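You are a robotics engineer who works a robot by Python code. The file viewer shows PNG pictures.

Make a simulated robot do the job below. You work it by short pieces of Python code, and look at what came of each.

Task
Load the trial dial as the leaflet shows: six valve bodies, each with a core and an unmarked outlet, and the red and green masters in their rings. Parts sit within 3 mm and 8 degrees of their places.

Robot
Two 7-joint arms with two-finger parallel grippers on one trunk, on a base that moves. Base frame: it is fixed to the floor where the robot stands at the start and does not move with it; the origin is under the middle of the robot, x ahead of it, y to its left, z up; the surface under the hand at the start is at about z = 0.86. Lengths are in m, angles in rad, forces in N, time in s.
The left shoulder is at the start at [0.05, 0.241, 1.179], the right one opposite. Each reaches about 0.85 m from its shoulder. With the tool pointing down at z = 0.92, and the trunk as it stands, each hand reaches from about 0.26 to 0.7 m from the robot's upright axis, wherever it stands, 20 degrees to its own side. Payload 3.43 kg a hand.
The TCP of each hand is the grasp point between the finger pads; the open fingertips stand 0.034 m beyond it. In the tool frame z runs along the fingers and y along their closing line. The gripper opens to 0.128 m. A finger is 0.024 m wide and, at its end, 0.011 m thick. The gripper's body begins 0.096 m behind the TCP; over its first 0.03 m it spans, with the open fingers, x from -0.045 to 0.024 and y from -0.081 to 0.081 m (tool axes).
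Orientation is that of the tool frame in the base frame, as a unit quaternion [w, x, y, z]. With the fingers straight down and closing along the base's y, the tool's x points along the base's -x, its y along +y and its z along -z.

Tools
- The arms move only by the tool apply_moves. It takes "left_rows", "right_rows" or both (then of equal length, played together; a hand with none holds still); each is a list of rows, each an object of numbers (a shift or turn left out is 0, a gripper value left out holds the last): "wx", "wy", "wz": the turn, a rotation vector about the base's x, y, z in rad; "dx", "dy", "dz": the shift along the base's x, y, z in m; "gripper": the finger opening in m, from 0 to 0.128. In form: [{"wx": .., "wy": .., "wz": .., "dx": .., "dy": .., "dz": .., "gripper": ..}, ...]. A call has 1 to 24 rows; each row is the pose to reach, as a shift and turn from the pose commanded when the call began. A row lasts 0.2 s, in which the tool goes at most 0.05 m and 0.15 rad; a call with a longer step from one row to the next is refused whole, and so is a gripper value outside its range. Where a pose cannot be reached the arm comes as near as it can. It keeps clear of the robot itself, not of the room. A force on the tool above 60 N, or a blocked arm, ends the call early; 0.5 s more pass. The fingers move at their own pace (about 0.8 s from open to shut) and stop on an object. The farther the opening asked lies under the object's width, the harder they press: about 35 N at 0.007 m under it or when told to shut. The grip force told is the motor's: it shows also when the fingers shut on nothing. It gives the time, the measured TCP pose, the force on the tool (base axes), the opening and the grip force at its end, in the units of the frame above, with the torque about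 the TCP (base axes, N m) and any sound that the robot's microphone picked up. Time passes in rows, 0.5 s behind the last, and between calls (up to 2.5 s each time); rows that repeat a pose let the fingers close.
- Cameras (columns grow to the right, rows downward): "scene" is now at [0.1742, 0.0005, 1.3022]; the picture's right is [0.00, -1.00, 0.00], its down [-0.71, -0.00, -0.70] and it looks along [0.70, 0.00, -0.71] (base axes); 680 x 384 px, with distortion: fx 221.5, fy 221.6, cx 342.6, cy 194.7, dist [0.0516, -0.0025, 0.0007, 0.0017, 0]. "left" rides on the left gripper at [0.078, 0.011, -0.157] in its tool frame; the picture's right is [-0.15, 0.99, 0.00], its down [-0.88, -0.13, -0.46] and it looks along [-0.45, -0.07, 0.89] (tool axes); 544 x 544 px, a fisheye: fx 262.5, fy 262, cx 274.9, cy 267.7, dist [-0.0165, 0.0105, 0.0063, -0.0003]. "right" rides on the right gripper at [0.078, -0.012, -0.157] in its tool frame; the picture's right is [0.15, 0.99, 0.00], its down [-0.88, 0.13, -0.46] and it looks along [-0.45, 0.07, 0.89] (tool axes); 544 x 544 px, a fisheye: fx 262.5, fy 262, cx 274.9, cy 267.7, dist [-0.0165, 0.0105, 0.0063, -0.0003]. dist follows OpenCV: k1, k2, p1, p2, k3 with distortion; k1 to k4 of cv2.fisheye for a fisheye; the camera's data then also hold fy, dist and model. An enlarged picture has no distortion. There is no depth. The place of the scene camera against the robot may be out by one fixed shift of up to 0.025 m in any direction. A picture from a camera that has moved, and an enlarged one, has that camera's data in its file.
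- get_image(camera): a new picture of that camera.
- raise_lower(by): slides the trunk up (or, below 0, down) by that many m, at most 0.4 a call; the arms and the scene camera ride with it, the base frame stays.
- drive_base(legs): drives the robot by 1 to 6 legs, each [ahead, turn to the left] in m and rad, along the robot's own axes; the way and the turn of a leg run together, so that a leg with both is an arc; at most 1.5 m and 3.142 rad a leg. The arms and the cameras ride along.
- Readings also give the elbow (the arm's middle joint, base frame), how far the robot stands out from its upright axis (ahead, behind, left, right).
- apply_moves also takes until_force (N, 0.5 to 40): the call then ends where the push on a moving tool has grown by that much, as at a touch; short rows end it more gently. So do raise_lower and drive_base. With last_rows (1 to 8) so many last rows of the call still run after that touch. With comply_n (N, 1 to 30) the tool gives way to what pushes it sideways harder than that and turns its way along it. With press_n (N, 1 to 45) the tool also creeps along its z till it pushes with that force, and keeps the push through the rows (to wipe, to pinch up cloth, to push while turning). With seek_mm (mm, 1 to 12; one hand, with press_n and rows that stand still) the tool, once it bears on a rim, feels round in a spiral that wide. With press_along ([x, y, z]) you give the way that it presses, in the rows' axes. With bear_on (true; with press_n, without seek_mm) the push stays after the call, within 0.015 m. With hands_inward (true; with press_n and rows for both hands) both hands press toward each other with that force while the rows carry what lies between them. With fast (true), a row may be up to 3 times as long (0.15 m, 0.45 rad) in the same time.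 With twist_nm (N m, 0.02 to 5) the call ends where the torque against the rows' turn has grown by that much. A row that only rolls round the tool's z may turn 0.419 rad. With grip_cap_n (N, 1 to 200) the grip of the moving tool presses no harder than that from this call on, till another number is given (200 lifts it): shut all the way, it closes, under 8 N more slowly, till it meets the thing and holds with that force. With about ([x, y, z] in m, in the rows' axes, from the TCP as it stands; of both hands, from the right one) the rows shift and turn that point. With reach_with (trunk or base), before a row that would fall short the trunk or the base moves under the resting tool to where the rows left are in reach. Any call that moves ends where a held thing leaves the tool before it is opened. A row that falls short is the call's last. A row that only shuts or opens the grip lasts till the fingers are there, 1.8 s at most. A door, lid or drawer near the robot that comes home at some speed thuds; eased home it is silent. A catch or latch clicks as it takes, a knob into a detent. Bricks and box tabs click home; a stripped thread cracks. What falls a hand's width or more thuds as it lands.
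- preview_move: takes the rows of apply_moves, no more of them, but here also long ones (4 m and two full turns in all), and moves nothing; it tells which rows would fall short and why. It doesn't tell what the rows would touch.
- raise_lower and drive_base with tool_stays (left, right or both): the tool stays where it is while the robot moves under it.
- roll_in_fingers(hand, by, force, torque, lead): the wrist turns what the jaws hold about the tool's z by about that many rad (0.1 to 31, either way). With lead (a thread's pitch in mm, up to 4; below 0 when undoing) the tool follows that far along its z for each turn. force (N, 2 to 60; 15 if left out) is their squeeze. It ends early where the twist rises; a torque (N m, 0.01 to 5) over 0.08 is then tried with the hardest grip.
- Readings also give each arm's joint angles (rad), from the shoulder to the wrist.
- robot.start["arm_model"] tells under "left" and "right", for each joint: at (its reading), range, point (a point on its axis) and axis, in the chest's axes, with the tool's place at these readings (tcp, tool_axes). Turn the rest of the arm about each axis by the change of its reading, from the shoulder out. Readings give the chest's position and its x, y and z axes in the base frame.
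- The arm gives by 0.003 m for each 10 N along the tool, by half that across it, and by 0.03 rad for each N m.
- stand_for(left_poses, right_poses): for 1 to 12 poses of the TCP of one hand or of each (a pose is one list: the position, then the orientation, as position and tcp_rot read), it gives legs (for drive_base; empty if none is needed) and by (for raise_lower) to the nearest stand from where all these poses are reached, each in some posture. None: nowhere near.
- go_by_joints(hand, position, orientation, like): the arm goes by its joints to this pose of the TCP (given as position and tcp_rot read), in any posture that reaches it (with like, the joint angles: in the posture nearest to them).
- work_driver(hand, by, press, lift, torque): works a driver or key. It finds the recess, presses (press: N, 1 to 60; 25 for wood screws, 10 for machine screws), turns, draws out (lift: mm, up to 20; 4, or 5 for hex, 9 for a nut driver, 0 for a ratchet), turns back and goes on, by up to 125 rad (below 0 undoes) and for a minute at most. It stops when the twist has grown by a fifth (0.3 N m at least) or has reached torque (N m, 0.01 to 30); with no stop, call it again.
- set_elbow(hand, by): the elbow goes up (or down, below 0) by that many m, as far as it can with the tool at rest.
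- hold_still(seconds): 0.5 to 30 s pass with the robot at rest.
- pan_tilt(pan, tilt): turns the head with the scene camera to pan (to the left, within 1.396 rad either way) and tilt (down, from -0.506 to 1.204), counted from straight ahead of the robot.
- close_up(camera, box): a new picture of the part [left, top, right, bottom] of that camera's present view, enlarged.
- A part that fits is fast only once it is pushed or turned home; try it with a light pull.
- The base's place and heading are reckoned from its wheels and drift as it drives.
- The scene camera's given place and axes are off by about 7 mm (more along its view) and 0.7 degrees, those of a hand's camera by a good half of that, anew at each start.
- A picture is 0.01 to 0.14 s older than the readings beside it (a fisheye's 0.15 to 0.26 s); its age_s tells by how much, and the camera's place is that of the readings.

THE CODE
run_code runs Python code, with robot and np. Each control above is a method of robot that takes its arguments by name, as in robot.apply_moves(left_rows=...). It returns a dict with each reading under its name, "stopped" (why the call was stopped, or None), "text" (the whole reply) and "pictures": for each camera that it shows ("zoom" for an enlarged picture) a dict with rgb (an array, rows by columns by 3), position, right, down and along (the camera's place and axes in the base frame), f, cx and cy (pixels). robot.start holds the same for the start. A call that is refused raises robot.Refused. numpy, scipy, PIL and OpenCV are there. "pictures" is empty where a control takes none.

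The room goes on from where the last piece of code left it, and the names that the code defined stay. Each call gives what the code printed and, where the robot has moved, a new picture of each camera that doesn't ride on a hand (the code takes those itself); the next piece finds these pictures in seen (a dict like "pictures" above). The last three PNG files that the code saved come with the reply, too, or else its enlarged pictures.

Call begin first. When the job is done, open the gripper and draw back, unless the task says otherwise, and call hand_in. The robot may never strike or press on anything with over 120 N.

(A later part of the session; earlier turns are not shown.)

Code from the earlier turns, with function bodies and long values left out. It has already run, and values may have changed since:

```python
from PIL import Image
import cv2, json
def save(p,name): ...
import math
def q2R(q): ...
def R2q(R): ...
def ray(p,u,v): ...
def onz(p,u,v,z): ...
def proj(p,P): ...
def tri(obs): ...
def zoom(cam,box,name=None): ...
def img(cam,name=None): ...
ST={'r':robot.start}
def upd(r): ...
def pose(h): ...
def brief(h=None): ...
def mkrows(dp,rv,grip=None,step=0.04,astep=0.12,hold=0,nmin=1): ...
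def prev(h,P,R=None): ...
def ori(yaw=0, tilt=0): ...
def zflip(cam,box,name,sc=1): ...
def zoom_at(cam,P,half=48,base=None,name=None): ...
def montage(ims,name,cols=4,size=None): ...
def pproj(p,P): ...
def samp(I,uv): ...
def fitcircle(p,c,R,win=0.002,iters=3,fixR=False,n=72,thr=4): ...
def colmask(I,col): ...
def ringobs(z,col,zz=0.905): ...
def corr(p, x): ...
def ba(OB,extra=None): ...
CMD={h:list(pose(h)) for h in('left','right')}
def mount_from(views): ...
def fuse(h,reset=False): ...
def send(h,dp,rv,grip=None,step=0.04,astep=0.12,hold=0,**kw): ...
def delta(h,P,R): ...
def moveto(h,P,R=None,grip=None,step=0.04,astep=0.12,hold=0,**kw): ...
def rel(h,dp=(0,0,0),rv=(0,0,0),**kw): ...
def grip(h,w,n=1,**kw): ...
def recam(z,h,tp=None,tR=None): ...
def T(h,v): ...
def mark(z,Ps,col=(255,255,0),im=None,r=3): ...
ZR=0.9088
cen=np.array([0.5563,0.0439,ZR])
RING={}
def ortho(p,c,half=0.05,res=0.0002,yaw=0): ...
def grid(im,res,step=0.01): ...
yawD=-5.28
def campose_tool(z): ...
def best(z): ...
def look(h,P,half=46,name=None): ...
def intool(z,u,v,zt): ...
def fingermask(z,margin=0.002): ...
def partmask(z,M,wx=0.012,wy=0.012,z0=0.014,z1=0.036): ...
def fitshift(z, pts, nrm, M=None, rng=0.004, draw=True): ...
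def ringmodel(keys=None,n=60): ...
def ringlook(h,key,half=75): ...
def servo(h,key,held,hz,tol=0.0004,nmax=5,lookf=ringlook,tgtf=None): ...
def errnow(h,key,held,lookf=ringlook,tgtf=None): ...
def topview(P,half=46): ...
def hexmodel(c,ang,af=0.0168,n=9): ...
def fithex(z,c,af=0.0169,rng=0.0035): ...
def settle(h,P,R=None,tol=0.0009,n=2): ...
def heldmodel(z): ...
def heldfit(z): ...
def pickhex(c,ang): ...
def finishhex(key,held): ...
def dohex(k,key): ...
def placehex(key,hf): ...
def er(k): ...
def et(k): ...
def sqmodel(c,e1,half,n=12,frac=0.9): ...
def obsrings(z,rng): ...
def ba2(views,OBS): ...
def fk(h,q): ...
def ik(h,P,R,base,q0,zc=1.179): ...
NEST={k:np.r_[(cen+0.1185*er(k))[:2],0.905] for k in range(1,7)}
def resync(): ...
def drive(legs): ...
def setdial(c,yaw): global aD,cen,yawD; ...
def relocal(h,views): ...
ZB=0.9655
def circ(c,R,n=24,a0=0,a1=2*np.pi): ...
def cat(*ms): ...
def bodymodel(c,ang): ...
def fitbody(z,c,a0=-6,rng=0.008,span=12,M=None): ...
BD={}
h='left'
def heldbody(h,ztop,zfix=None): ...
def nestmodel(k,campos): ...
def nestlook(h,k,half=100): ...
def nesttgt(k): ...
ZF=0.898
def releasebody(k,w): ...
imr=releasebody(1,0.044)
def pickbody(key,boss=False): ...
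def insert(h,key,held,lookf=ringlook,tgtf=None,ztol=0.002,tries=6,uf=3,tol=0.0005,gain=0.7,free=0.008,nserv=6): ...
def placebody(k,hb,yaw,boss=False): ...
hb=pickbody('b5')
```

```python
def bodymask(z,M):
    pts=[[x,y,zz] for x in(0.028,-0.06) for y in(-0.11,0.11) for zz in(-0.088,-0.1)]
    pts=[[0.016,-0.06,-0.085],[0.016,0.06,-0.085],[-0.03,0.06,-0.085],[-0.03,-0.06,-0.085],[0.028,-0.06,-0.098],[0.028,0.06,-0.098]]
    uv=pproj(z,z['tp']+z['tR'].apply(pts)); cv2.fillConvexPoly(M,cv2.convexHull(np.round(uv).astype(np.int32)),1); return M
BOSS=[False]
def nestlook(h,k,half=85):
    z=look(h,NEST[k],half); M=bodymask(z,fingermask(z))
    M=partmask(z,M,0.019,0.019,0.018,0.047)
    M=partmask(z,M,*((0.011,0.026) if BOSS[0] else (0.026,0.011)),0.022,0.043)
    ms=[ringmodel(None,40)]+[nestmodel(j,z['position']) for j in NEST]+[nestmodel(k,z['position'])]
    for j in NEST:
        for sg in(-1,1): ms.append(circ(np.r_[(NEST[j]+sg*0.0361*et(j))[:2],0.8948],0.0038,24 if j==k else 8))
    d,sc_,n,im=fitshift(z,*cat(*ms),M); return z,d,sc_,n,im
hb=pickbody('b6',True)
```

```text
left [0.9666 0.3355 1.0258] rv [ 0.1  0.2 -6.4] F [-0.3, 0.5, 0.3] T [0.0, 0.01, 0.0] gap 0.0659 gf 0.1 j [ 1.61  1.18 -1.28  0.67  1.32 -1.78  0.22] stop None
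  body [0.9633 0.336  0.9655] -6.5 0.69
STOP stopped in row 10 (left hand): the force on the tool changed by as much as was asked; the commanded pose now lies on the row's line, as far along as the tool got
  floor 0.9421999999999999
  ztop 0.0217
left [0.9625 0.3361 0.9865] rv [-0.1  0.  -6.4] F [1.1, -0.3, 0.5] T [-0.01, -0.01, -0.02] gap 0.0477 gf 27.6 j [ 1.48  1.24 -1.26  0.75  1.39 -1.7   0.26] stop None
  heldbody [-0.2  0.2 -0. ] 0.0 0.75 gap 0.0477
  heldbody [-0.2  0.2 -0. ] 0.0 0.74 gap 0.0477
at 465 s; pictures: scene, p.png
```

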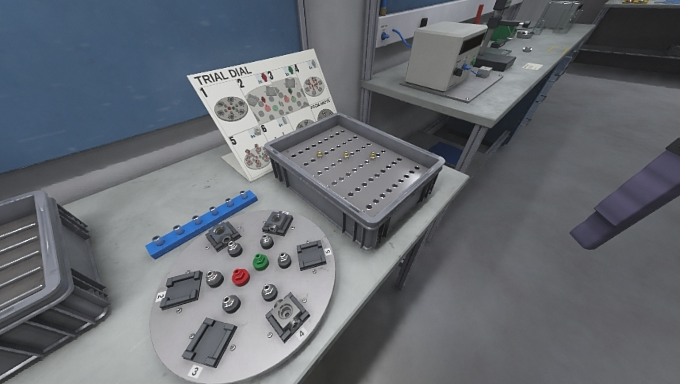

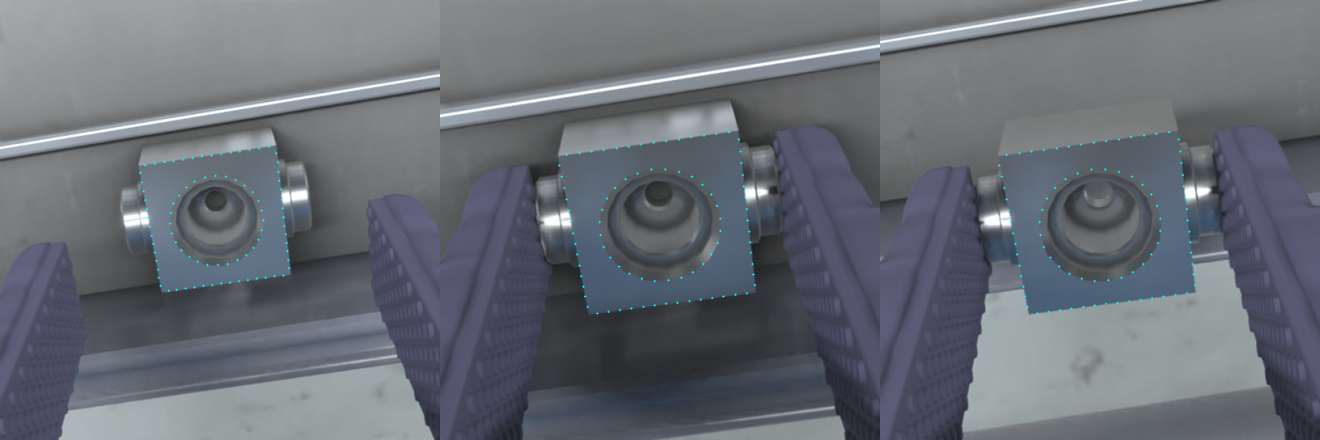

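```python
BOSS[0]=True
print(placebody(2,hb,yawD-30,True))
```

```text
left [0.6216 0.1457 0.9549] rv [ -0.2   0.2 -34.7] F [0.0, 0.7, -1.4] T [-0.01, -0.02, -0.01] gap 0.0477 gf 27.7 j [ 1.29  1.29 -1.28  2.23  1.52 -1.63  1.2 ] stop None
  heldbody [-0.3  0.3 -0. ] 0.0 0.69 gap 0.0477
  err [ -0.21  -0.09 -11.39] d [-0.8  0.2  0. ] 0.81 143
STOP stopped in row 6 (left hand): the force on the tool changed by as much as was asked; the commanded pose now lies on the row's line, as far along as the tool got
  F [0.4, -1.4, -2.5]
  err [ 0.01 -0.5  -7.44] d [-1.1  0.2  0. ] 0.76 146
  err [ 0.24  0.23 -8.73] d [-0.8  0.1  0. ] 0.79 144
STOP stopped in row 12 (left hand): the force on the tool changed by as much as was asked; the commanded pose now lies on the row's line, as far along as the tool got
  F [-0.1, 0.8, -0.2]
  err [ 0.12 -0.19 -0.17] d [-1.3 -0.1  0. ] 0.76 143
  placed [-1.   0.2] 0.0 0.65
True
at 478 s; pictures: scene, m.png
```

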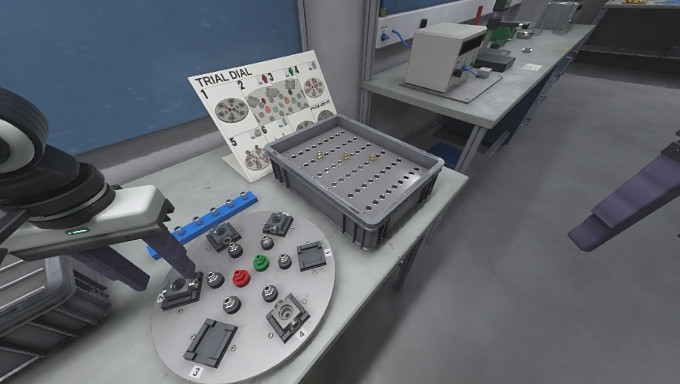

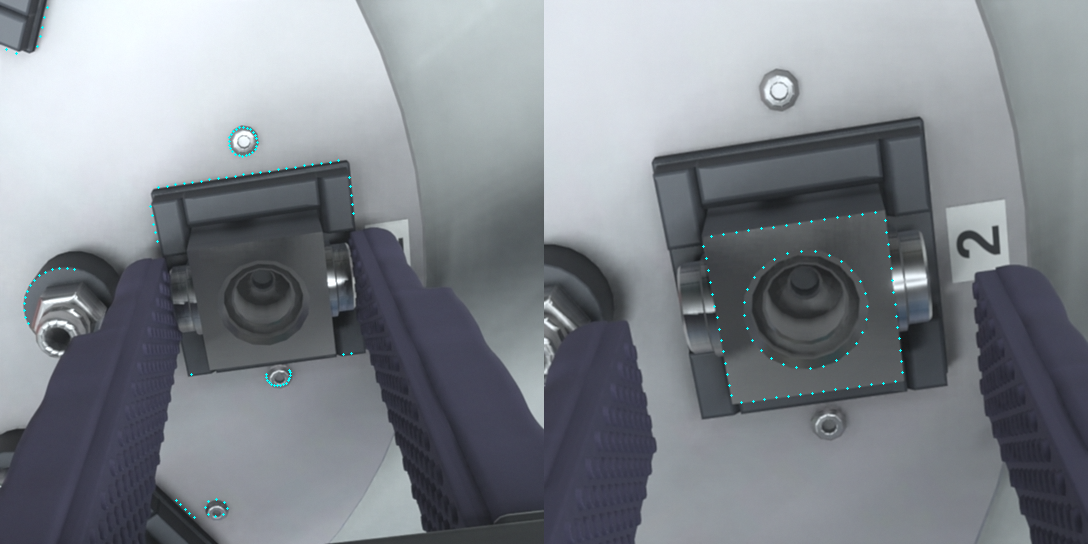

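```python
hb=pickbody('b1',True)
if hb and hb[2]>0.55: print(placebody(5,hb,yawD-30,True))
```

```text
left [0.7472 0.3894 1.0254] rv [ 0.1 -0.3  2.3] F [-0.4, 0.2, 0.1] T [0.01, 0.02, -0.02] gap 0.0662 gf 0.1 j [ 1.32  2.   -1.21  1.96  1.71 -1.66  0.89] stop None
  body [0.7475 0.3892 0.9655] 2.0 0.75
STOP stopped in row 10 (left hand): the force on the tool changed by as much as was asked; the commanded pose now lies on the row's line, as far along as the tool got
  floor 0.9424
  ztop 0.0207
left [0.749  0.3884 0.9867] rv [-0.3  0.1  2.4] F [0.2, 0.0, 0.0] T [-0.02, -0.03, -0.06] gap 0.0477 gf 28.1 j [ 1.28  2.   -1.31  1.96  1.68 -1.52  0.88] stop None
  heldbody [0.9 0.2 0. ] 1.0 0.81 gap 0.0477
  heldbody [0.9 0.2 0. ] 1.0 0.71 gap 0.0477
left [ 0.4888 -0.0505  0.953 ] rv [ -0.2  -0.2 -33.7] F [-0.6, -0.3, -2.2] T [0.01, 0.01, 0.02] gap 0.0477 gf 27.6 j [ 1.52  0.48 -1.55  1.86  1.52 -1.58  1.66] stop None
  heldbody [ 0.9  0.2 -0. ] 1.0 0.68 gap 0.0477
  err [  0.34   0.64 -10.77] d [1.6 0.6 0. ] 0.76 133
  err [  0.92  -0.07 -11.56] d [1.1 0.2 0. ] 0.72 134
  err [  0.81  -0.1  -10.9 ] d [1.4 0.2 0. ] 0.75 130
  err [  0.9   -0.26 -10.85] d [1.  0.4 0. ] 0.73 129
  err [  0.63  -0.16 -11.42] d [2.  0.3 0. ] 0.72 135
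  err [ -0.07  -0.02 -11.98] d [3.2 0.4 0. ] 0.68 135
STOP stopped in row 6 (left hand): the force on the tool changed by as much as was asked; the commanded pose now lies on the row's line, as far along as the tool got
  F [-0.3, -0.1, -1.7]
  err [-1.07 -0.26 -7.04] d [1.9 0.4 0. ] 0.74 128
  err [-0.31  0.01 -9.11] d [1.2 0.1 0. ] 0.69 130
STOP stopped in row 5 (left hand): the force on the tool changed by as much as was asked; the commanded pose now lies on the row's line, as far along as the tool got
  F [0.9, 0.5, -2.5]
  err [-0.55  0.27 -6.7 ] d [1.3 0.5 0. ] 0.74 126
  err [-0.58  0.26 -8.77] d [1.3 0.7 0. ] 0.71 129
  err [-0.67  0.22 -9.3 ] d [0.6 0.9 0. ] 0.75 129
  err [-0.16 -0.31 -8.79] d [1.5 0.6 0. ] 0.76 125
STOP stopped in row 12 (left hand): the force on the tool changed by as much as was asked; the commanded pose now lies on the row's line, as far along as the tool got
  F [0.1, -0.6, -2.8]
  err [ 0.44 -0.92  0.61] d [1.5 0.1 0. ] 0.74 129
  placed [ 2.1 -0.5] 1.0 0.46
True
at 512 s; pictures: scene, p.png, m.png
```

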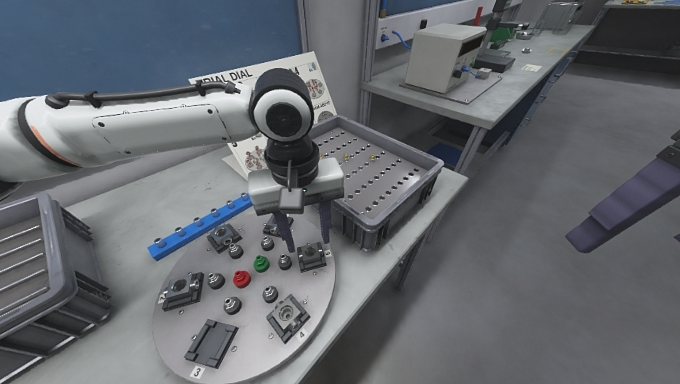

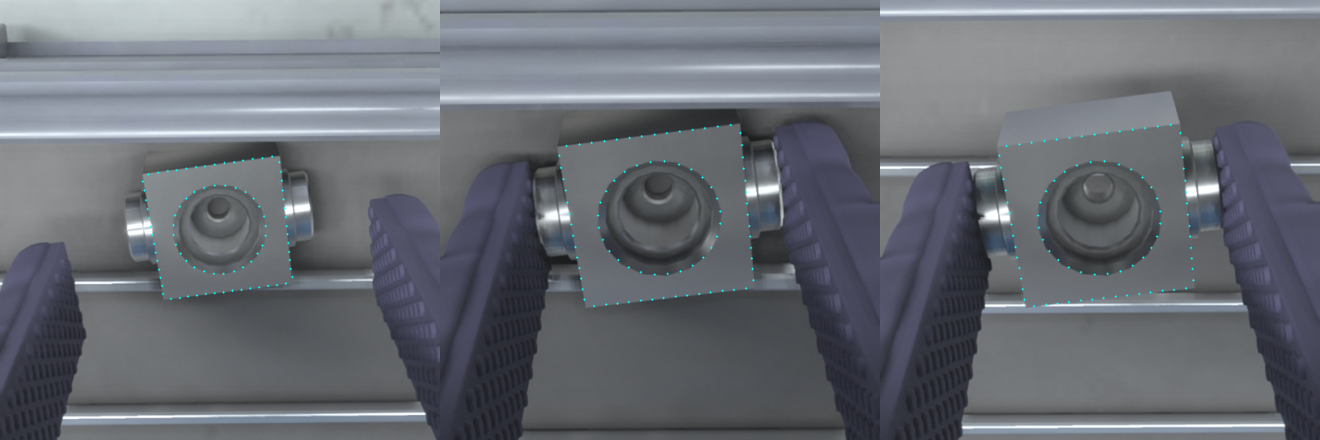

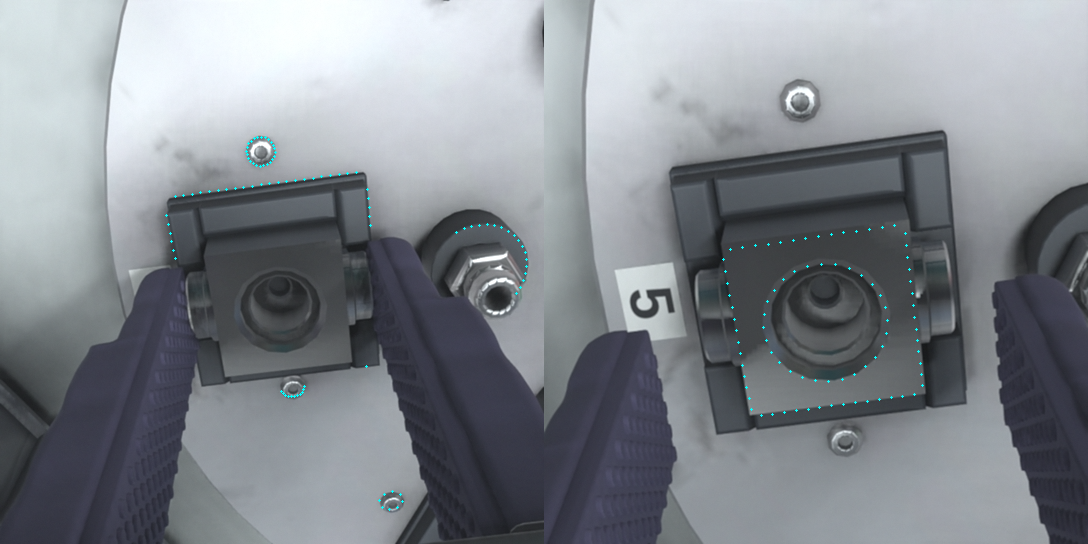

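```python
BOSS[0]=False
moveto(h,[CMD[h][0][0],CMD[h][0][1],1.06])
r=ST['r']; print(r['robot x, y, heading'],r['chest position'],r['trunk travel left (down, up)'])
print(prev(h,np.r_[NEST[3][:2],0.944],ori(yawD-60,0)))
q0=np.array(r['left_joint angles']); bx,by,bh=r['robot x, y, heading']; zc=r['chest position'][2]
for back,dyaw in [(0,0),(0.04,0),(0.07,0),(0,12),(0.02,10)]:
    base=(bx-back*math.cos(bh),by-back*math.sin(bh),math.degrees(bh)+dyaw)
    out=[]
    for n,P,y in [('n3',np.r_[NEST[3][:2],0.944],yawD-60),('b4',[0.849,0.531,0.98],-96),('coreR',[0.73,-0.085,0.93],-95)]:
        q,e,ea=ik(h,P,ori(y,0),base,q0,zc); out.append((n,round(q[3],2),round(e,4)))
    print(back,dyaw,out)
```

```text
[0.1637, 0.2149, -0.875] [0.1643, 0.2157, 1.1996] [-0.372, 0.029]
left hand would fall short: row 3 (row 3: joint 4 at its end (1 is at the shoulder); short by 0.011 m and 0.017 rad; the last pose is in reach with the trunk moved by -0.1 m; with reach_with the robot looks for a place from which the rows are in reach)
0 0 [('n3', np.float64(2.5), np.float64(0.0021)), ('b4', np.float64(1.3), np.float64(0.0)), ('coreR', np.float64(1.08), np.float64(0.0))]
0.04 0 [('n3', np.float64(2.41), np.float64(0.0)), ('b4', np.float64(1.22), np.float64(0.0)), ('coreR', np.float64(0.73), np.float64(0.0))]
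0.07 0 [('n3', np.float64(2.3), np.float64(0.0)), ('b4', np.float64(1.15), np.float64(0.0)), ('coreR', np.float64(0.14), np.float64(0.0004))]
0 12 [('n3', np.float64(2.37), np.float64(0.0)), ('b4', np.float64(1.23), np.float64(0.0)), ('coreR', np.float64(0.59), np.float64(0.0))]
0.02 10 [('n3', np.float64(2.33), np.float64(0.0)), ('b4', np.float64(1.2), np.float64(0.0)), ('coreR', np.float64(0.38), np.float64(0.0))]
at 512 s; pictures: scene
```

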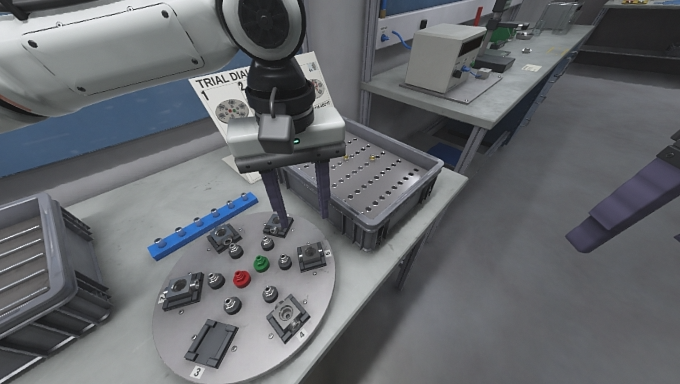

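```python
def relocal(h,views):
    res=[]
    for P,y in views:
        moveto(h,P,ori(y,0),grip=0.128,hold=2)
        z=look(h,cen,85)
        d,sc_,ob=obsrings(z,0.007)
        if len(ob)<5: print('poor',d,sc_); continue
        Pm=np.array([RING[k]-cen for k,uv in ob])[:,:2]; Po=np.array([onz(z,*uv,ZR) for k,uv in ob])[:,:2]
        a=Pm-Pm.mean(0); b=Po-Po.mean(0); th=math.atan2((a[:,0]*b[:,1]-a[:,1]*b[:,0]).sum(),(a*b).sum())
        Rm=np.array([[math.cos(th),-math.sin(th)],[math.sin(th),math.cos(th)]]); c=Po.mean(0)-Rm@Pm.mean(0)
        print('  dial',c.round(4),round(yawD+math.degrees(th),2),len(ob),round(sc_,2),'scale',round(np.linalg.norm(b)/np.linalg.norm(a),4))
        res.append([c[0],c[1],yawD+math.degrees(th)])
    m=np.mean(res,0); setdial(m[:2],m[2]); print(cen,yawD)
drive([[-0.045,0]])
c_old=cen.copy()
relocal('left',[([0.58,0.03,1.04],-50),([0.56,0.02,1.03],-90),([0.57,0.02,1.025],-65)])
BD['b4']=(BD['b4'][0]+cen-c_old,-6)
hb=pickbody('b4')
if hb and hb[2]>0.55: print(placebody(3,(hb[0],0,hb[2]),yawD-60))
```

```text
drive None [0.1381, 0.2501, -0.872] [0.1359, 0.2503, 1.1997]
  dial [0.5551 0.0492] -4.48 8 0.73 scale 1.0026
  dial [0.555  0.0489] -4.75 8 0.7 scale 1.0008
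  dial [0.5551 0.0485] -4.58 8 0.71 scale 1.0011
[0.55507917 0.04885417 0.9088    ] -4.601933459924772
left [0.8521 0.5313 1.025 ] rv [ -0.3  -0.3 -95.8] F [-0.3, -0.2, 0.0] T [0.03, -0.03, -0.02] gap 0.0607 gf 0.1 j [ 1.46  1.76 -1.27  1.18  1.52 -1.76 -1.39] stop None
  body [0.8496 0.5332 0.9658] -5.5 0.86
STOP stopped in row 9 (left hand): the force on the tool changed by as much as was asked; the commanded pose now lies on the row's line, as far along as the tool got
  floor 0.9441999999999999
  ztop 0.0207
left [0.8485 0.5326 0.9872] rv [  0.    0.4 -95.6] F [0.1, -0.7, -0.3] T [0.01, 0.0, 0.0] gap 0.0338 gf 28.3 j [ 1.42  1.79 -1.38  1.22  1.59 -1.62 -1.37] stop None
  heldbody [-0.2  0.2 -0. ] 0.0 0.89 gap 0.0338
  heldbody [-0.3  0.2 -0. ] 0.0 0.87 gap 0.0338
left [0.5027 0.1577 0.9529] rv [  0.2   0.1 -64.6] F [0.3, -0.7, -2.4] T [0.04, -0.01, -0.04] gap 0.0338 gf 28.0 j [ 1.31  1.07 -1.33  2.4   1.5  -1.67  1.05] stop None
  heldbody [-0.3  0.2 -0. ] 0.0 0.86 gap 0.0338
  err [ -0.37  -1.24 -10.74] d [-1.3  0.1  0. ] 0.75 127
  err [-0.3  -0.97 -9.89] d [-1. -2.  0.] 0.77 142
  err [  1.09  -1.55 -12.02] d [-0.4 -2.9  0. ] 0.65 147
  err [  0.1    0.88 -10.95] d [-0.1 -2.1  0. ] 0.74 157
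  err [ -0.46   1.32 -10.97] d [-0.7 -1.6  0. ] 0.74 157
  err [ -0.61   0.53 -10.71] d [-0.8 -0.8  0. ] 0.76 149
  err [-5.600e-01 -1.000e-02 -1.064e+01] d [-0.9 -1.4  0. ] 0.75 149
STOP stopped in row 6 (left hand): the force on the tool changed by as much as was asked; the commanded pose now lies on the row's line, as far along as the tool got
  F [-0.1, 0.8, -2.0]
  err [-0.75 -0.48 -8.08] d [-1.2 -0.3  0. ] 0.76 125
  err [ 0.01 -0.49 -9.22] d [-1.5 -2.2  0. ] 0.71 139
STOP stopped in row 5 (left hand): the force on the tool changed by as much as was asked; the commanded pose now lies on the row's line, as far along as the tool got
  F [0.3, -0.4, -2.2]
  err [ 0.49 -0.07 -8.49] d [-0.9 -0.7  0. ] 0.75 127
  err [  0.2    0.67 -10.08] d [ 0.5 -1.5  0. ] 0.72 151
  err [  0.04   0.72 -10.12] d [-0.5  0.1  0. ] 0.73 143
  err [ -0.23  -0.47 -10.1 ] d [-0.8 -1.1  0. ] 0.75 143
  err [ -0.14  -0.51 -10.05] d [-0.8 -1.2  0. ] 0.74 142
  err [ -0.21  -0.46 -10.04] d [-0.9 -1.2  0. ] 0.77 140
  err [  0.86   0.05 -10.64] d [ 0.7 -1.9  0. ] 0.74 151
  err [  0.22   0.69 -10.32] d [ 0.2 -1.7  0. ] 0.73 153
STOP stopped in row 4 (left hand): the force on the tool changed by as much as was asked; the commanded pose now lies on the row's line, as far along as the tool got
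  F [-0.2, 0.5, -2.5]
  err [-0.97  0.2  -8.7 ] d [-0.4 -2.6  0. ] 0.75 150
  err [-0.1  -0.56 -9.9 ] d [-0.9 -1.5  0. ] 0.72 142
  err [ 0.38 -0.17 -9.85] d [-0.3 -1.1  0. ] 0.76 143
STOP stopped in row 6 (left hand): the force on the tool changed by as much as was asked; the commanded pose now lies on the row's line, as far along as the tool got
  F [0.5, 0.0, -2.2]
  err [ 0.1  -0.25 -7.95] d [-0.9 -1.3  0. ] 0.75 130
  err [ 0.39 -0.8  -9.37] d [-1.1 -2.7  0. ] 0.68 141
  err [ 0.62  0.46 -8.98] d [-0.4 -1.8  0. ] 0.71 142
  err [ 0.32  0.71 -9.63] d [-0.7 -1.   0. ] 0.73 141
  err [-0.46  0.29 -9.68] d [-1.5 -1.3  0. ] 0.73 140
  err [-0.41  0.09 -9.84] d [-0.9 -1.1  0. ] 0.72 145
STOP stopped in row 4 (left hand): the force on the tool changed by as much as was asked; the commanded pose now lies on the row's line, as far along as the tool got
  F [-0.5, 0.2, -2.1]
  err [ 0.1  -0.47 -7.64] d [-0.7 -1.7  0. ] 0.76 132
  err [ 0.17 -0.86 -9.24] d [ 0.4 -2.3  0. ] 0.67 145
  err [-0.68 -0.01 -9.56] d [-1.1 -1.7  0. ] 0.71 144
  err [ 0.22  0.73 -9.62] d [-0.2 -1.   0. ] 0.74 146
  err [ 0.14  0.59 -9.58] d [-0.2 -1.   0. ] 0.73 147
  err [-0.53  0.24 -9.19] d [-0.6 -1.8  0. ] 0.74 147
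  err [-0.88  0.1  -8.95] d [-0.7 -0.6  0. ] 0.75 141
  err [ 0.19 -0.39 -8.86] d [-1.5 -2.1  0. ] 0.76 136
STOP stopped in row 4 (left hand): the force on the tool changed by as much as was asked; the commanded pose now lies on the row's line, as far along as the tool got
  F [0.3, -0.1, -2.5]
  err [ 0.41  0.16 -7.05] d [-0.7 -0.5  0. ] 0.77 124
False
at 565 s; pictures: scene, p.png, m.png
```

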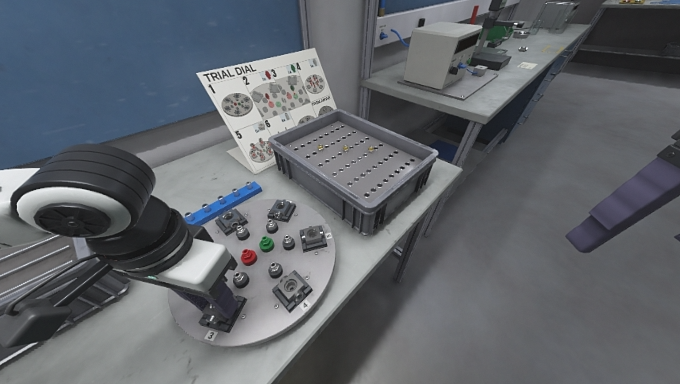

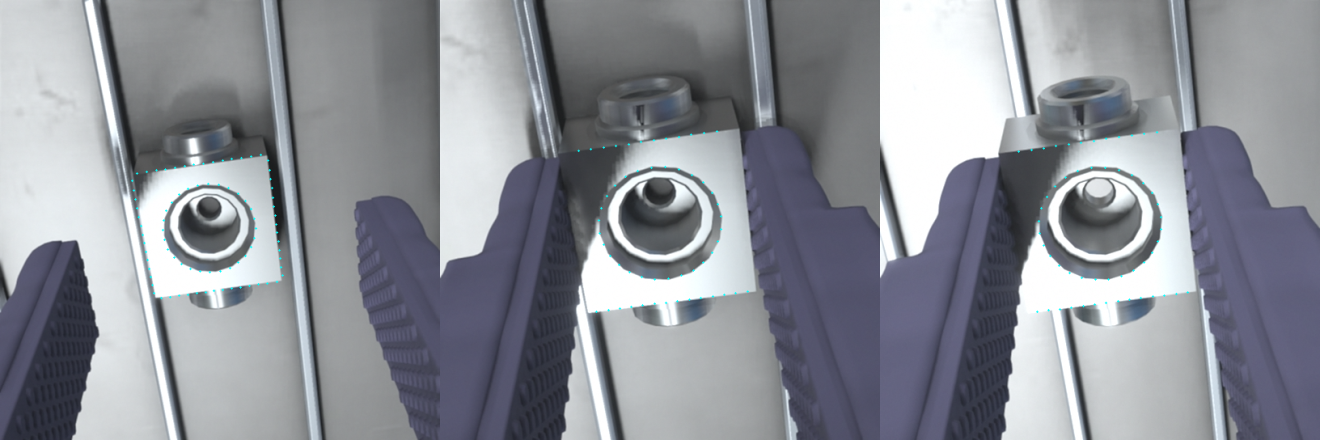

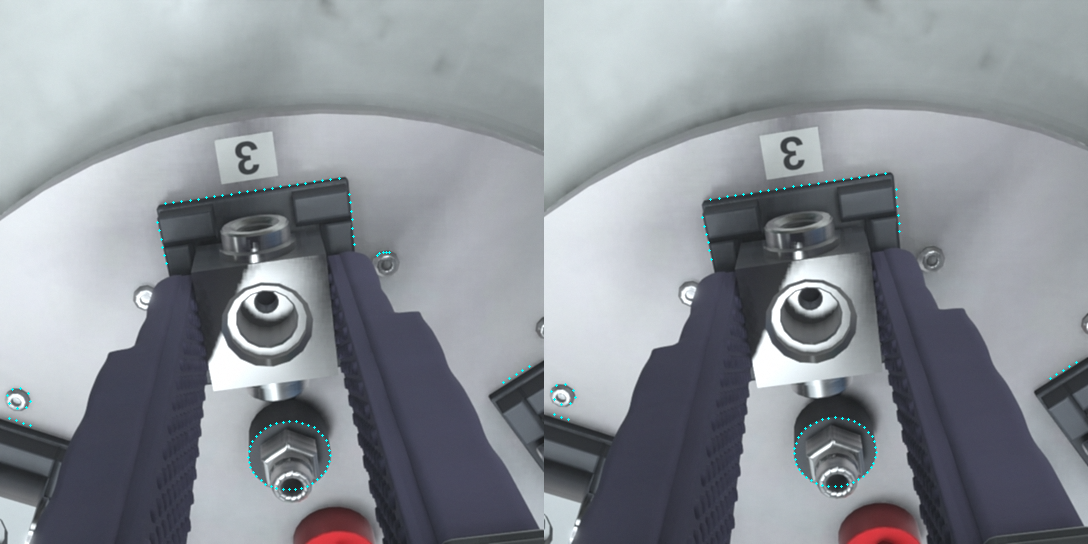

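```python
held=hb[0]; brief(h)
z=look(h,T(h,[0.008,0,0.04]),45)
zz,d,sc_,n,im=nestlook(h,3); print(d)
# pocket corners (rim) and body bottom corners as modelled
pk=[np.r_[(NEST[3]+d+a*0.018*er(3)+b*0.018*et(3))[:2],0.905] for a in(-1,1) for b in(-1,1)]
bb=[z['tp']+z['tR'].apply(held+[a*0.017,b*0.017,0]) for a in(-1,1) for b in(-1,1)]
im=mark(z,pk); im=mark(z,bb,(0,255,255),im)
im=np.clip(255*(im/255.)**0.6,0,255).astype(np.uint8)
Image.fromarray(im).resize((1088,1088),Image.BICUBIC).save('z1.png')
sc=img('scene'); u,v=proj(sc,NEST[3])[0]; z4=zoom('scene',[u-45,v-28,u+45,v+28])
Image.fromarray(np.clip(255*(z4['rgb']/255.)**0.6,0,255).astype(np.uint8)).resize((1360,770),Image.BICUBIC).save('z2.png')
```

```text
left [0.5027 0.1535 0.9515] rv [  0.2   0.  -64.6] F [-0.5, 0.1, -1.7] T [-0.02, 0.01, 0.02] gap 0.0338 gf 28.5 j [ 1.3   1.06 -1.33  2.39  1.49 -1.68  1.05] stop None
[-0.0006 -0.0007  0.    ]
at 565 s; pictures: z1.png, z2.png
```

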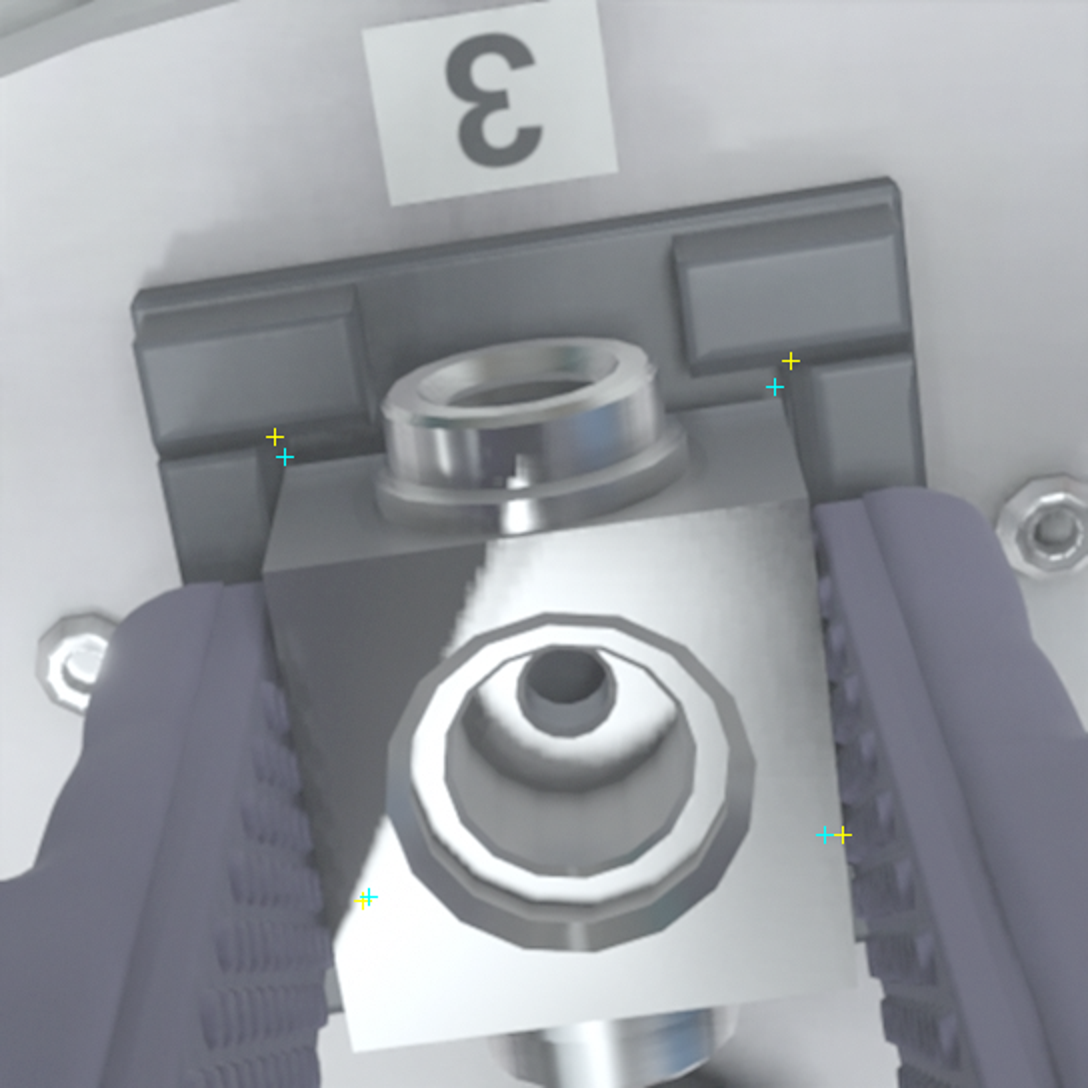

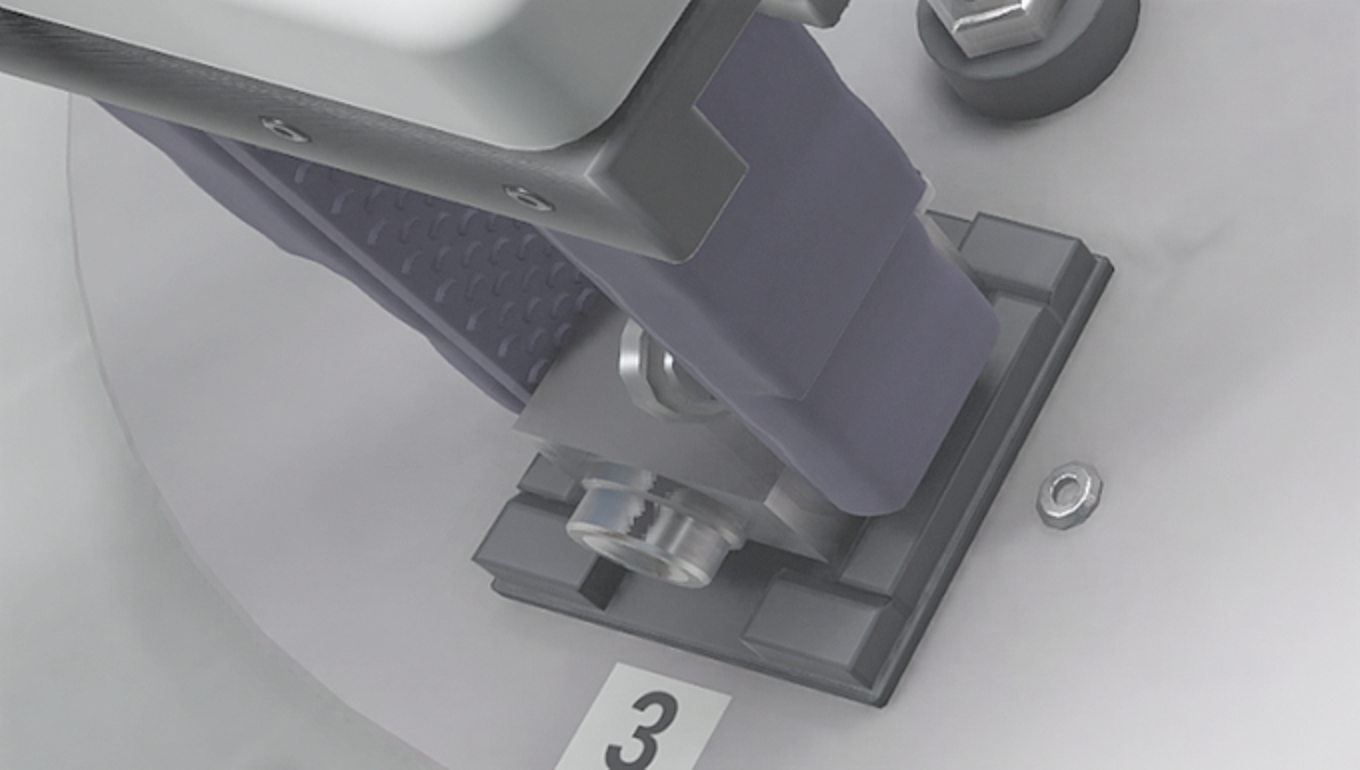

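```python
held=hb[0]+[-0.0011,0.0002,0]
rel(h,[0,0,0.002],hold=1)
ok,ims=insert(h,3,held,nestlook,nesttgt,ztol=0.0028,uf=4,tries=3); print(ok)
if ok: ims.append(releasebody(3,0.044))
montage(ims[-2:],'m.png',2)
```

```text
err [ -0.2    0.78 -11.56] d [-0.7 -1.2  0. ] 0.74 146
  err [ -0.23   0.64 -12.19] d [-0.7 -0.3  0. ] 0.73 145
  err [  0.39  -0.15 -12.25] d [-0. -1.  0.] 0.74 145
STOP stopped in row 14 (left hand): the force on the tool changed by as much as was asked; the commanded pose now lies on the row's line, as far along as the tool got
  F [-0.3, -0.5, -1.6]
  err [ 0.39 -0.76 -1.56] d [-1.1 -1.3  0. ] 0.74 115
True
  placed [-2.3 -1.1] 0.0 0.83
at 572 s; pictures: scene, m.png
```

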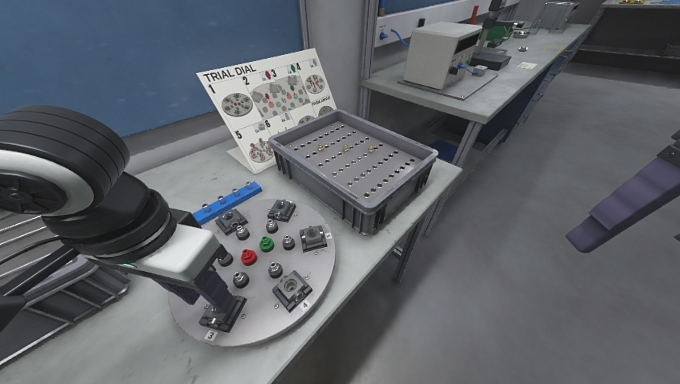

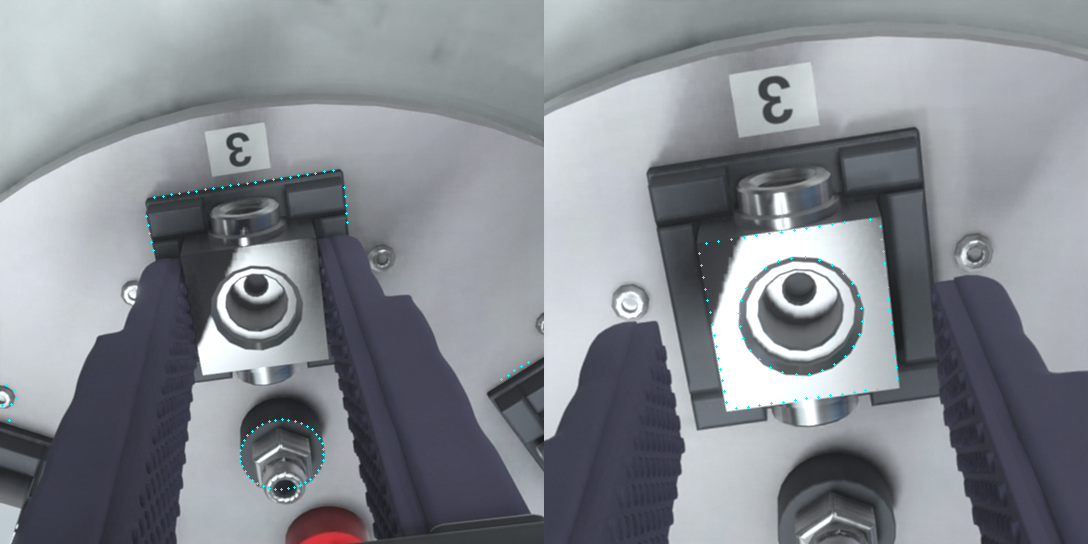

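```python
moveto(h,[CMD[h][0][0],CMD[h][0][1],1.03])
moveto(h,[0.70,0.05,1.02],ori(-5,0),grip=0.128,hold=2); brief(h)
ca=look(h,[0.752,0.03,0.9],120); ca1=look(h,[0.755,0.055,0.9],46)
print(prev(h,[0.80,0.07,1.02],ori(-5,0)))
moveto(h,[0.79,0.08,1.02],ori(-5,0),hold=2); brief(h)
cb=look(h,[0.752,0.03,0.9],135); cb1=look(h,[0.755,0.055,0.9],46)
montage([ca,cb,ca1,cb1],'m.png',2)
```

```text
left [0.7026 0.0493 1.0207] rv [ 0.1  0.1 -4.9] F [0.9, -0.1, -0.4] T [0.02, -0.01, 0.03] gap 0.1278 gf 0.0 j [ 1.46  0.83 -1.23  1.48  1.48 -1.83  1.41] stop None
every row is in reach
left [0.79   0.0814 1.0206] rv [-0.2  0.  -5. ] F [0.3, 0.1, 0.2] T [0.0, -0.01, -0.01] gap 0.1278 gf 0.0 j [ 1.48  0.86 -1.22  1.2   1.41 -1.81  1.09] stop None
at 576 s; pictures: scene, m.png
```

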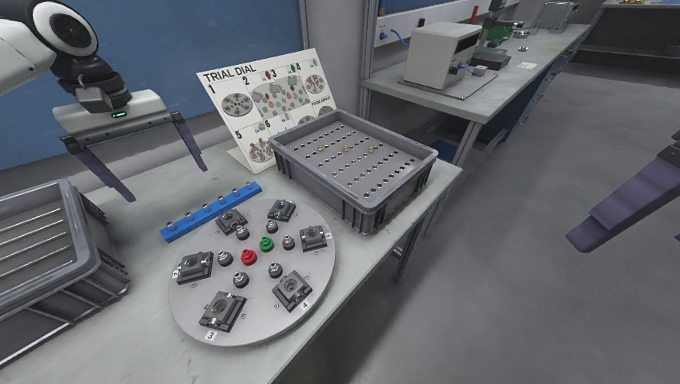

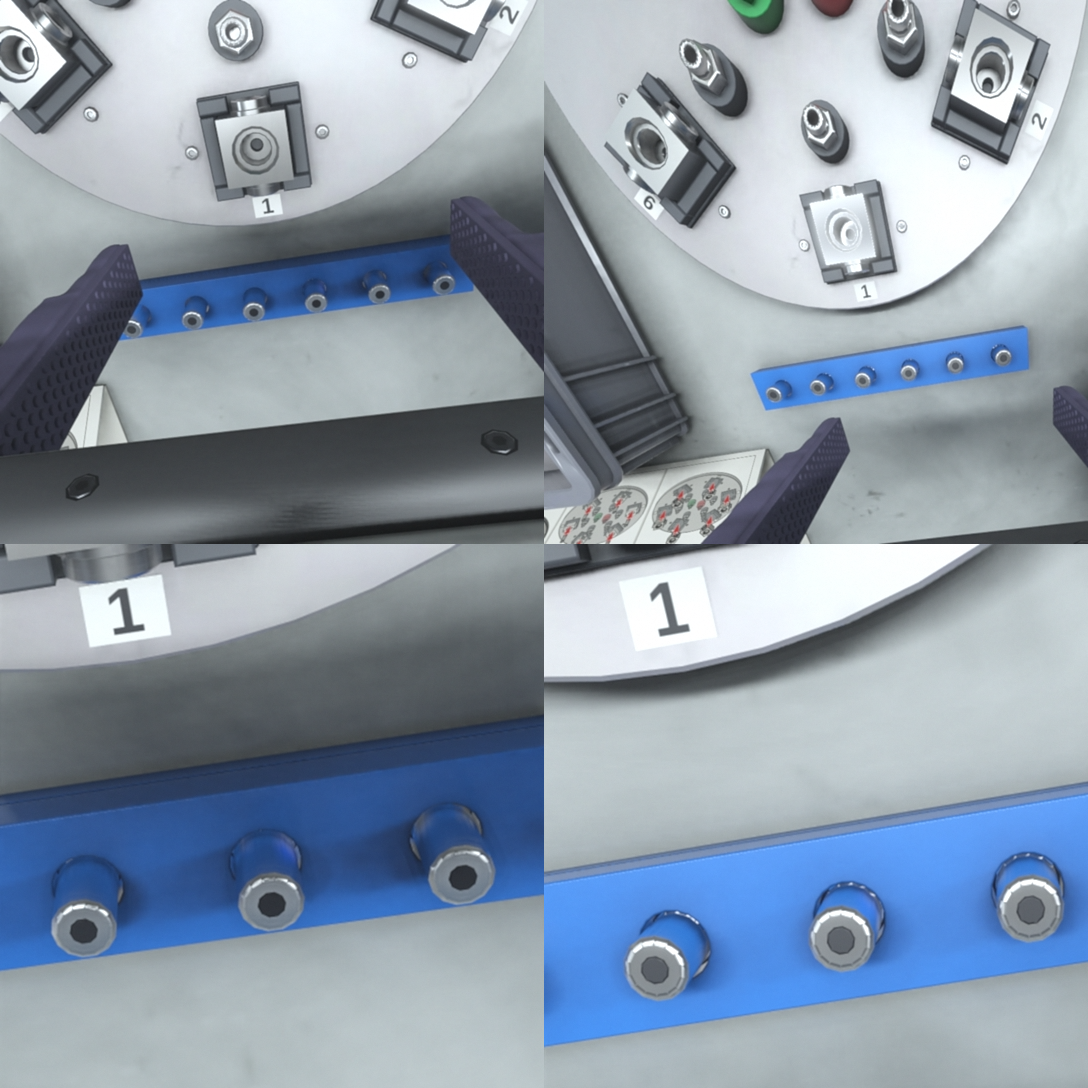

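```python
for n,a,b in [('c3',(84,930-544),(654-544,969-544)),('c4',(271,904-544),(840-544,941-544)),('c5',(463,877-544),(1030-544,909-544)),('label',(170,634-544),(717-544,636-544))]:
    X,e=tri([(ca1,*a),(cb1,*b)]); print(n,X.round(4),np.round(e,4))
CO={}
for i,(a,b) in enumerate([((134,328),(774-544,395)),((192,320),(818-544,387)),((253,312),(862-544,380)),((316,303),(908-544,372)),((379,294),(955-544,365)),((444,285),(1003-544,358))]):
    X,e=tri([(ca,*a),(cb,*b)]); print(i+1,X.round(4),np.round(e,4)); CO[i+1]=X
zc=np.mean([v[2] for v in CO.values()]); print(zc)
for k in(3,4,5):
    print(k,fitcircle(cb1,np.r_[CO[k][:2],zc],0.007,0.0012),fitcircle(ca1,np.r_[CO[k][:2],zc],0.007,0.0012))
# rack's far top edge in both views
for zz in(0.875,0.88,0.885,0.89):
    print(zz,onz(ca1,272,933-544,zz).round(4),onz(cb1,840-544,1009-544,zz).round(4))
sc=img('scene'); u,v=proj(sc,CO[4])[0]; z4=zoom('scene',[u-55,v-30,u+55,v+36],'z2.png')
```

```text
c3 [0.7722 0.0126 0.9017] [0.0001 0.0001]
c4 [0.7758 0.0522 0.9008] [0.0001 0.0001]
c5 [0.7784 0.0922 0.9018] [0.0001 0.0001]
label [0.7149 0.0449 0.8971] [0.0002 0.0002]
1 [ 0.7665 -0.0667  0.9002] [0.0004 0.0004]
2 [ 0.7692 -0.0275  0.9   ] [0.0005 0.0005]
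3 [0.7718 0.0123 0.9018] [0.0003 0.0003]
4 [0.7741 0.0525 0.9033] [0.0003 0.0003]
5 [0.7779 0.0919 0.9016] [0.0003 0.0003]
6 [0.7817 0.1319 0.9008] [0. 0.]
0.9012902033253024
3 (array([0.77268164, 0.01270126, 0.9012902 ]), np.float64(0.006408524231134038), 0.875) (array([0.77274617, 0.01226649, 0.9012902 ]), np.float64(0.006562832243159794), 0.7638888888888888)
4 (array([0.77577258, 0.05247065, 0.9012902 ]), np.float64(0.006425096185597761), 0.9166666666666666) (array([0.77506428, 0.0522225 , 0.9012902 ]), np.float64(0.006922098988181856), 0.875)
5 (array([0.77887058, 0.09221906, 0.9012902 ]), np.float64(0.006440836457353181), 0.9166666666666666) (array([0.77811841, 0.09198596, 0.9012902 ]), np.float64(0.006888868448252826), 0.8888888888888888)
0.875 [0.7972 0.0497 0.875 ] [0.7968 0.0436 0.875 ]
0.88 [0.7944 0.0499 0.88  ] [0.7954 0.0445 0.88  ]
0.885 [0.7916 0.0501 0.885 ] [0.7941 0.0454 0.885 ]
0.89 [0.7888 0.0504 0.89  ] [0.7928 0.0463 0.89  ]
at 576 s; pictures: z2.png
```

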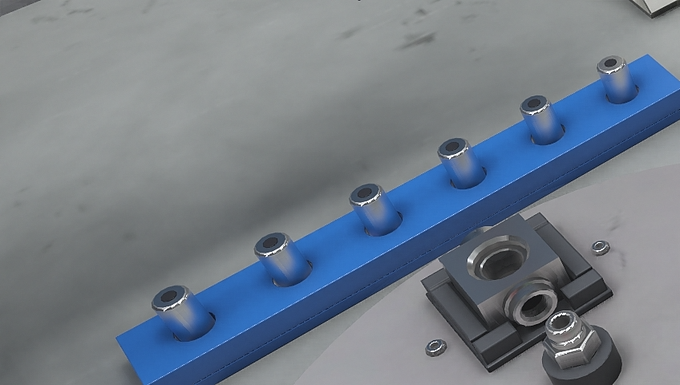

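```python
for k in CO: CO[k]=np.array([0.7755+(k-4)*0.0031,0.0524+(k-4)*0.0398,0.900])
RC=ori(-5,0)
c=CO[4]
moveto(h,[c[0],c[1],0.97],RC,grip=0.004); moveto(h,[c[0],c[1],0.944],RC,hold=1); settle(h,[c[0],c[1],0.944])
r=rel(h,[0,0,-0.018],step=0.001,until_force=2.5); ztopc=pose(h)[0][2]-0.034; print('core top',ztopc,CMD[h][0])
rel(h,[0,0,0.008]); grip(h,0.028); grip(h,0.028)
def coremodel(c): return cat(circ(c,0.0029,20),circ(c,0.0057,24))
z=look(h,c,46); c[2]=ztopc
f=fitcircle(z,c,0.003,0.001); print(f,z['tp'])
rel(h,np.r_[(f[0]-z['tp'])[:2],0],hold=1)
r=rel(h,[0,0,-0.02],step=0.003,until_force=3)
if not r['stopped']: r=rel(h,[0,0,-0.018],step=0.001,until_force=2.5)
zrack=pose(h)[0][2]-0.034; print('rack top',zrack)
z2=look(h,c,46); f2=fitcircle(z2,f[0],0.003,0.001); print(f2,z2['tp'])
montage([mark(z,[f[0]]),mark(z2,[f2[0]])],'m.png',2)
```

```text
STOP stopped in row 14 (left hand): the force on the tool changed by as much as was asked; the commanded pose now lies on the row's line, as far along as the tool got
core top 0.8972 [0.7743 0.0512 0.9312]
(array([0.77660978, 0.05203762, 0.8972    ]), np.float64(0.002954906038422986), 1.0) [0.77526336 0.05120504 0.94000821]
STOP stopped in row 11 (left hand): the force on the tool changed by as much as was asked; the commanded pose now lies on the row's line, as far along as the tool got
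rack top 0.8785999999999999
(array([0.77605167, 0.05180066, 0.8972    ]), np.float64(0.0029612568652852373), 1.0) [0.7761793  0.05212689 0.91212221]
at 589 s; pictures: scene, m.png
```

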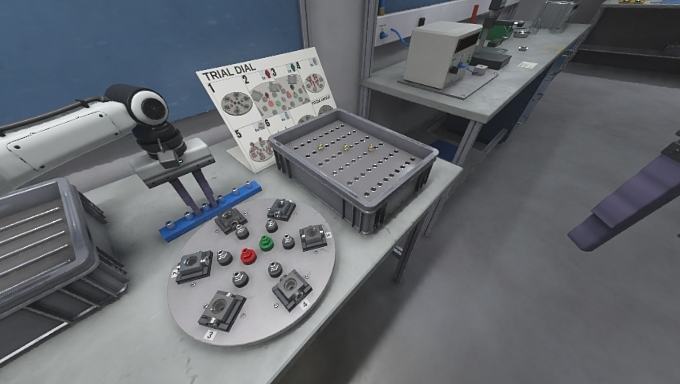

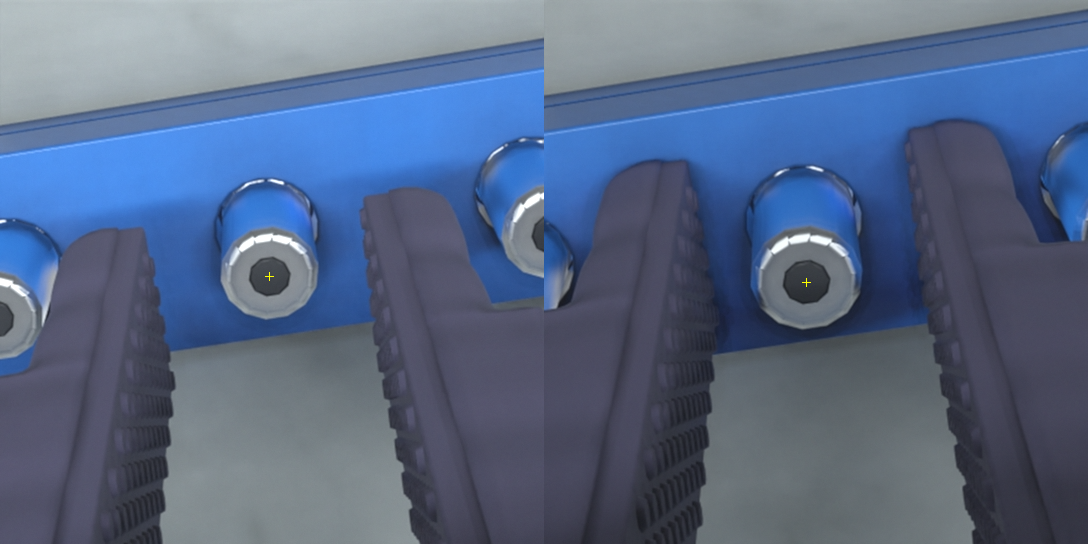

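```python
ZC=0.898
def heldcore(ztop):
    z=look(h,T(h,[0.002,0,0.03]),46)
    c0=z['tp']+z['tR'].apply([0,0,ztop])
    d,sc_,n,im=fitshift(z,*circ(c0,0.003,30),None,0.004)
    f=fitcircle(z,c0+d,0.003,0.0007); v=z['tR'].inv().apply(f[0]-z['tp'])
    print('  heldcore',(v*1000).round(2),round(f[1]*1000,2),round(f[2],2),'gap',z['gap'])
    return v,f[2],z
rel(h,[0,0,0.007],step=0.004,hold=1)
zb=look(h,c,46); ztop=zb['tp'][2]-ZC; print(ztop)
grip(h,0.0,grip_cap_n=20); grip(h,0.0,2); brief(h)
a0=heldcore(ztop)
r=rel(h,[0,0,0.025],step=0.003,until_force=6); brief(h)
moveto(h,[CMD[h][0][0],CMD[h][0][1],1.0],hold=1)
a1=heldcore(ztop)
sc=img('scene'); u,v=proj(sc,T(h,[0,0,0.035]))[0]; z4=zoom('scene',[u-45,v-28,u+45,v+28])
montage([a0[2],a1[2],z4],'m.png',2)
```

```text
0.020901174743658935
left [0.7758 0.0508 0.9197] rv [ 0.1  0.  -5. ] F [0.2, -0.4, 0.0] T [-0.03, 0.01, -0.01] gap 0.0129 gf 20.9 j [ 1.35  0.79 -1.32  1.17  1.4  -1.6   1.14] stop None
  heldcore [ 0.23  0.17 20.9 ] 2.93 1.0 gap 0.0129
left [0.7766 0.0526 0.944 ] rv [ 0.  0. -5.] F [0.2, 0.0, -0.1] T [0.01, 0.01, -0.04] gap 0.0129 gf 19.9 j [ 1.39  0.8  -1.3   1.18  1.4  -1.65  1.14] stop None
  heldcore [ 0.23  0.16 20.9 ] 2.94 1.0 gap 0.0129
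at 595 s; pictures: scene, m.png
```

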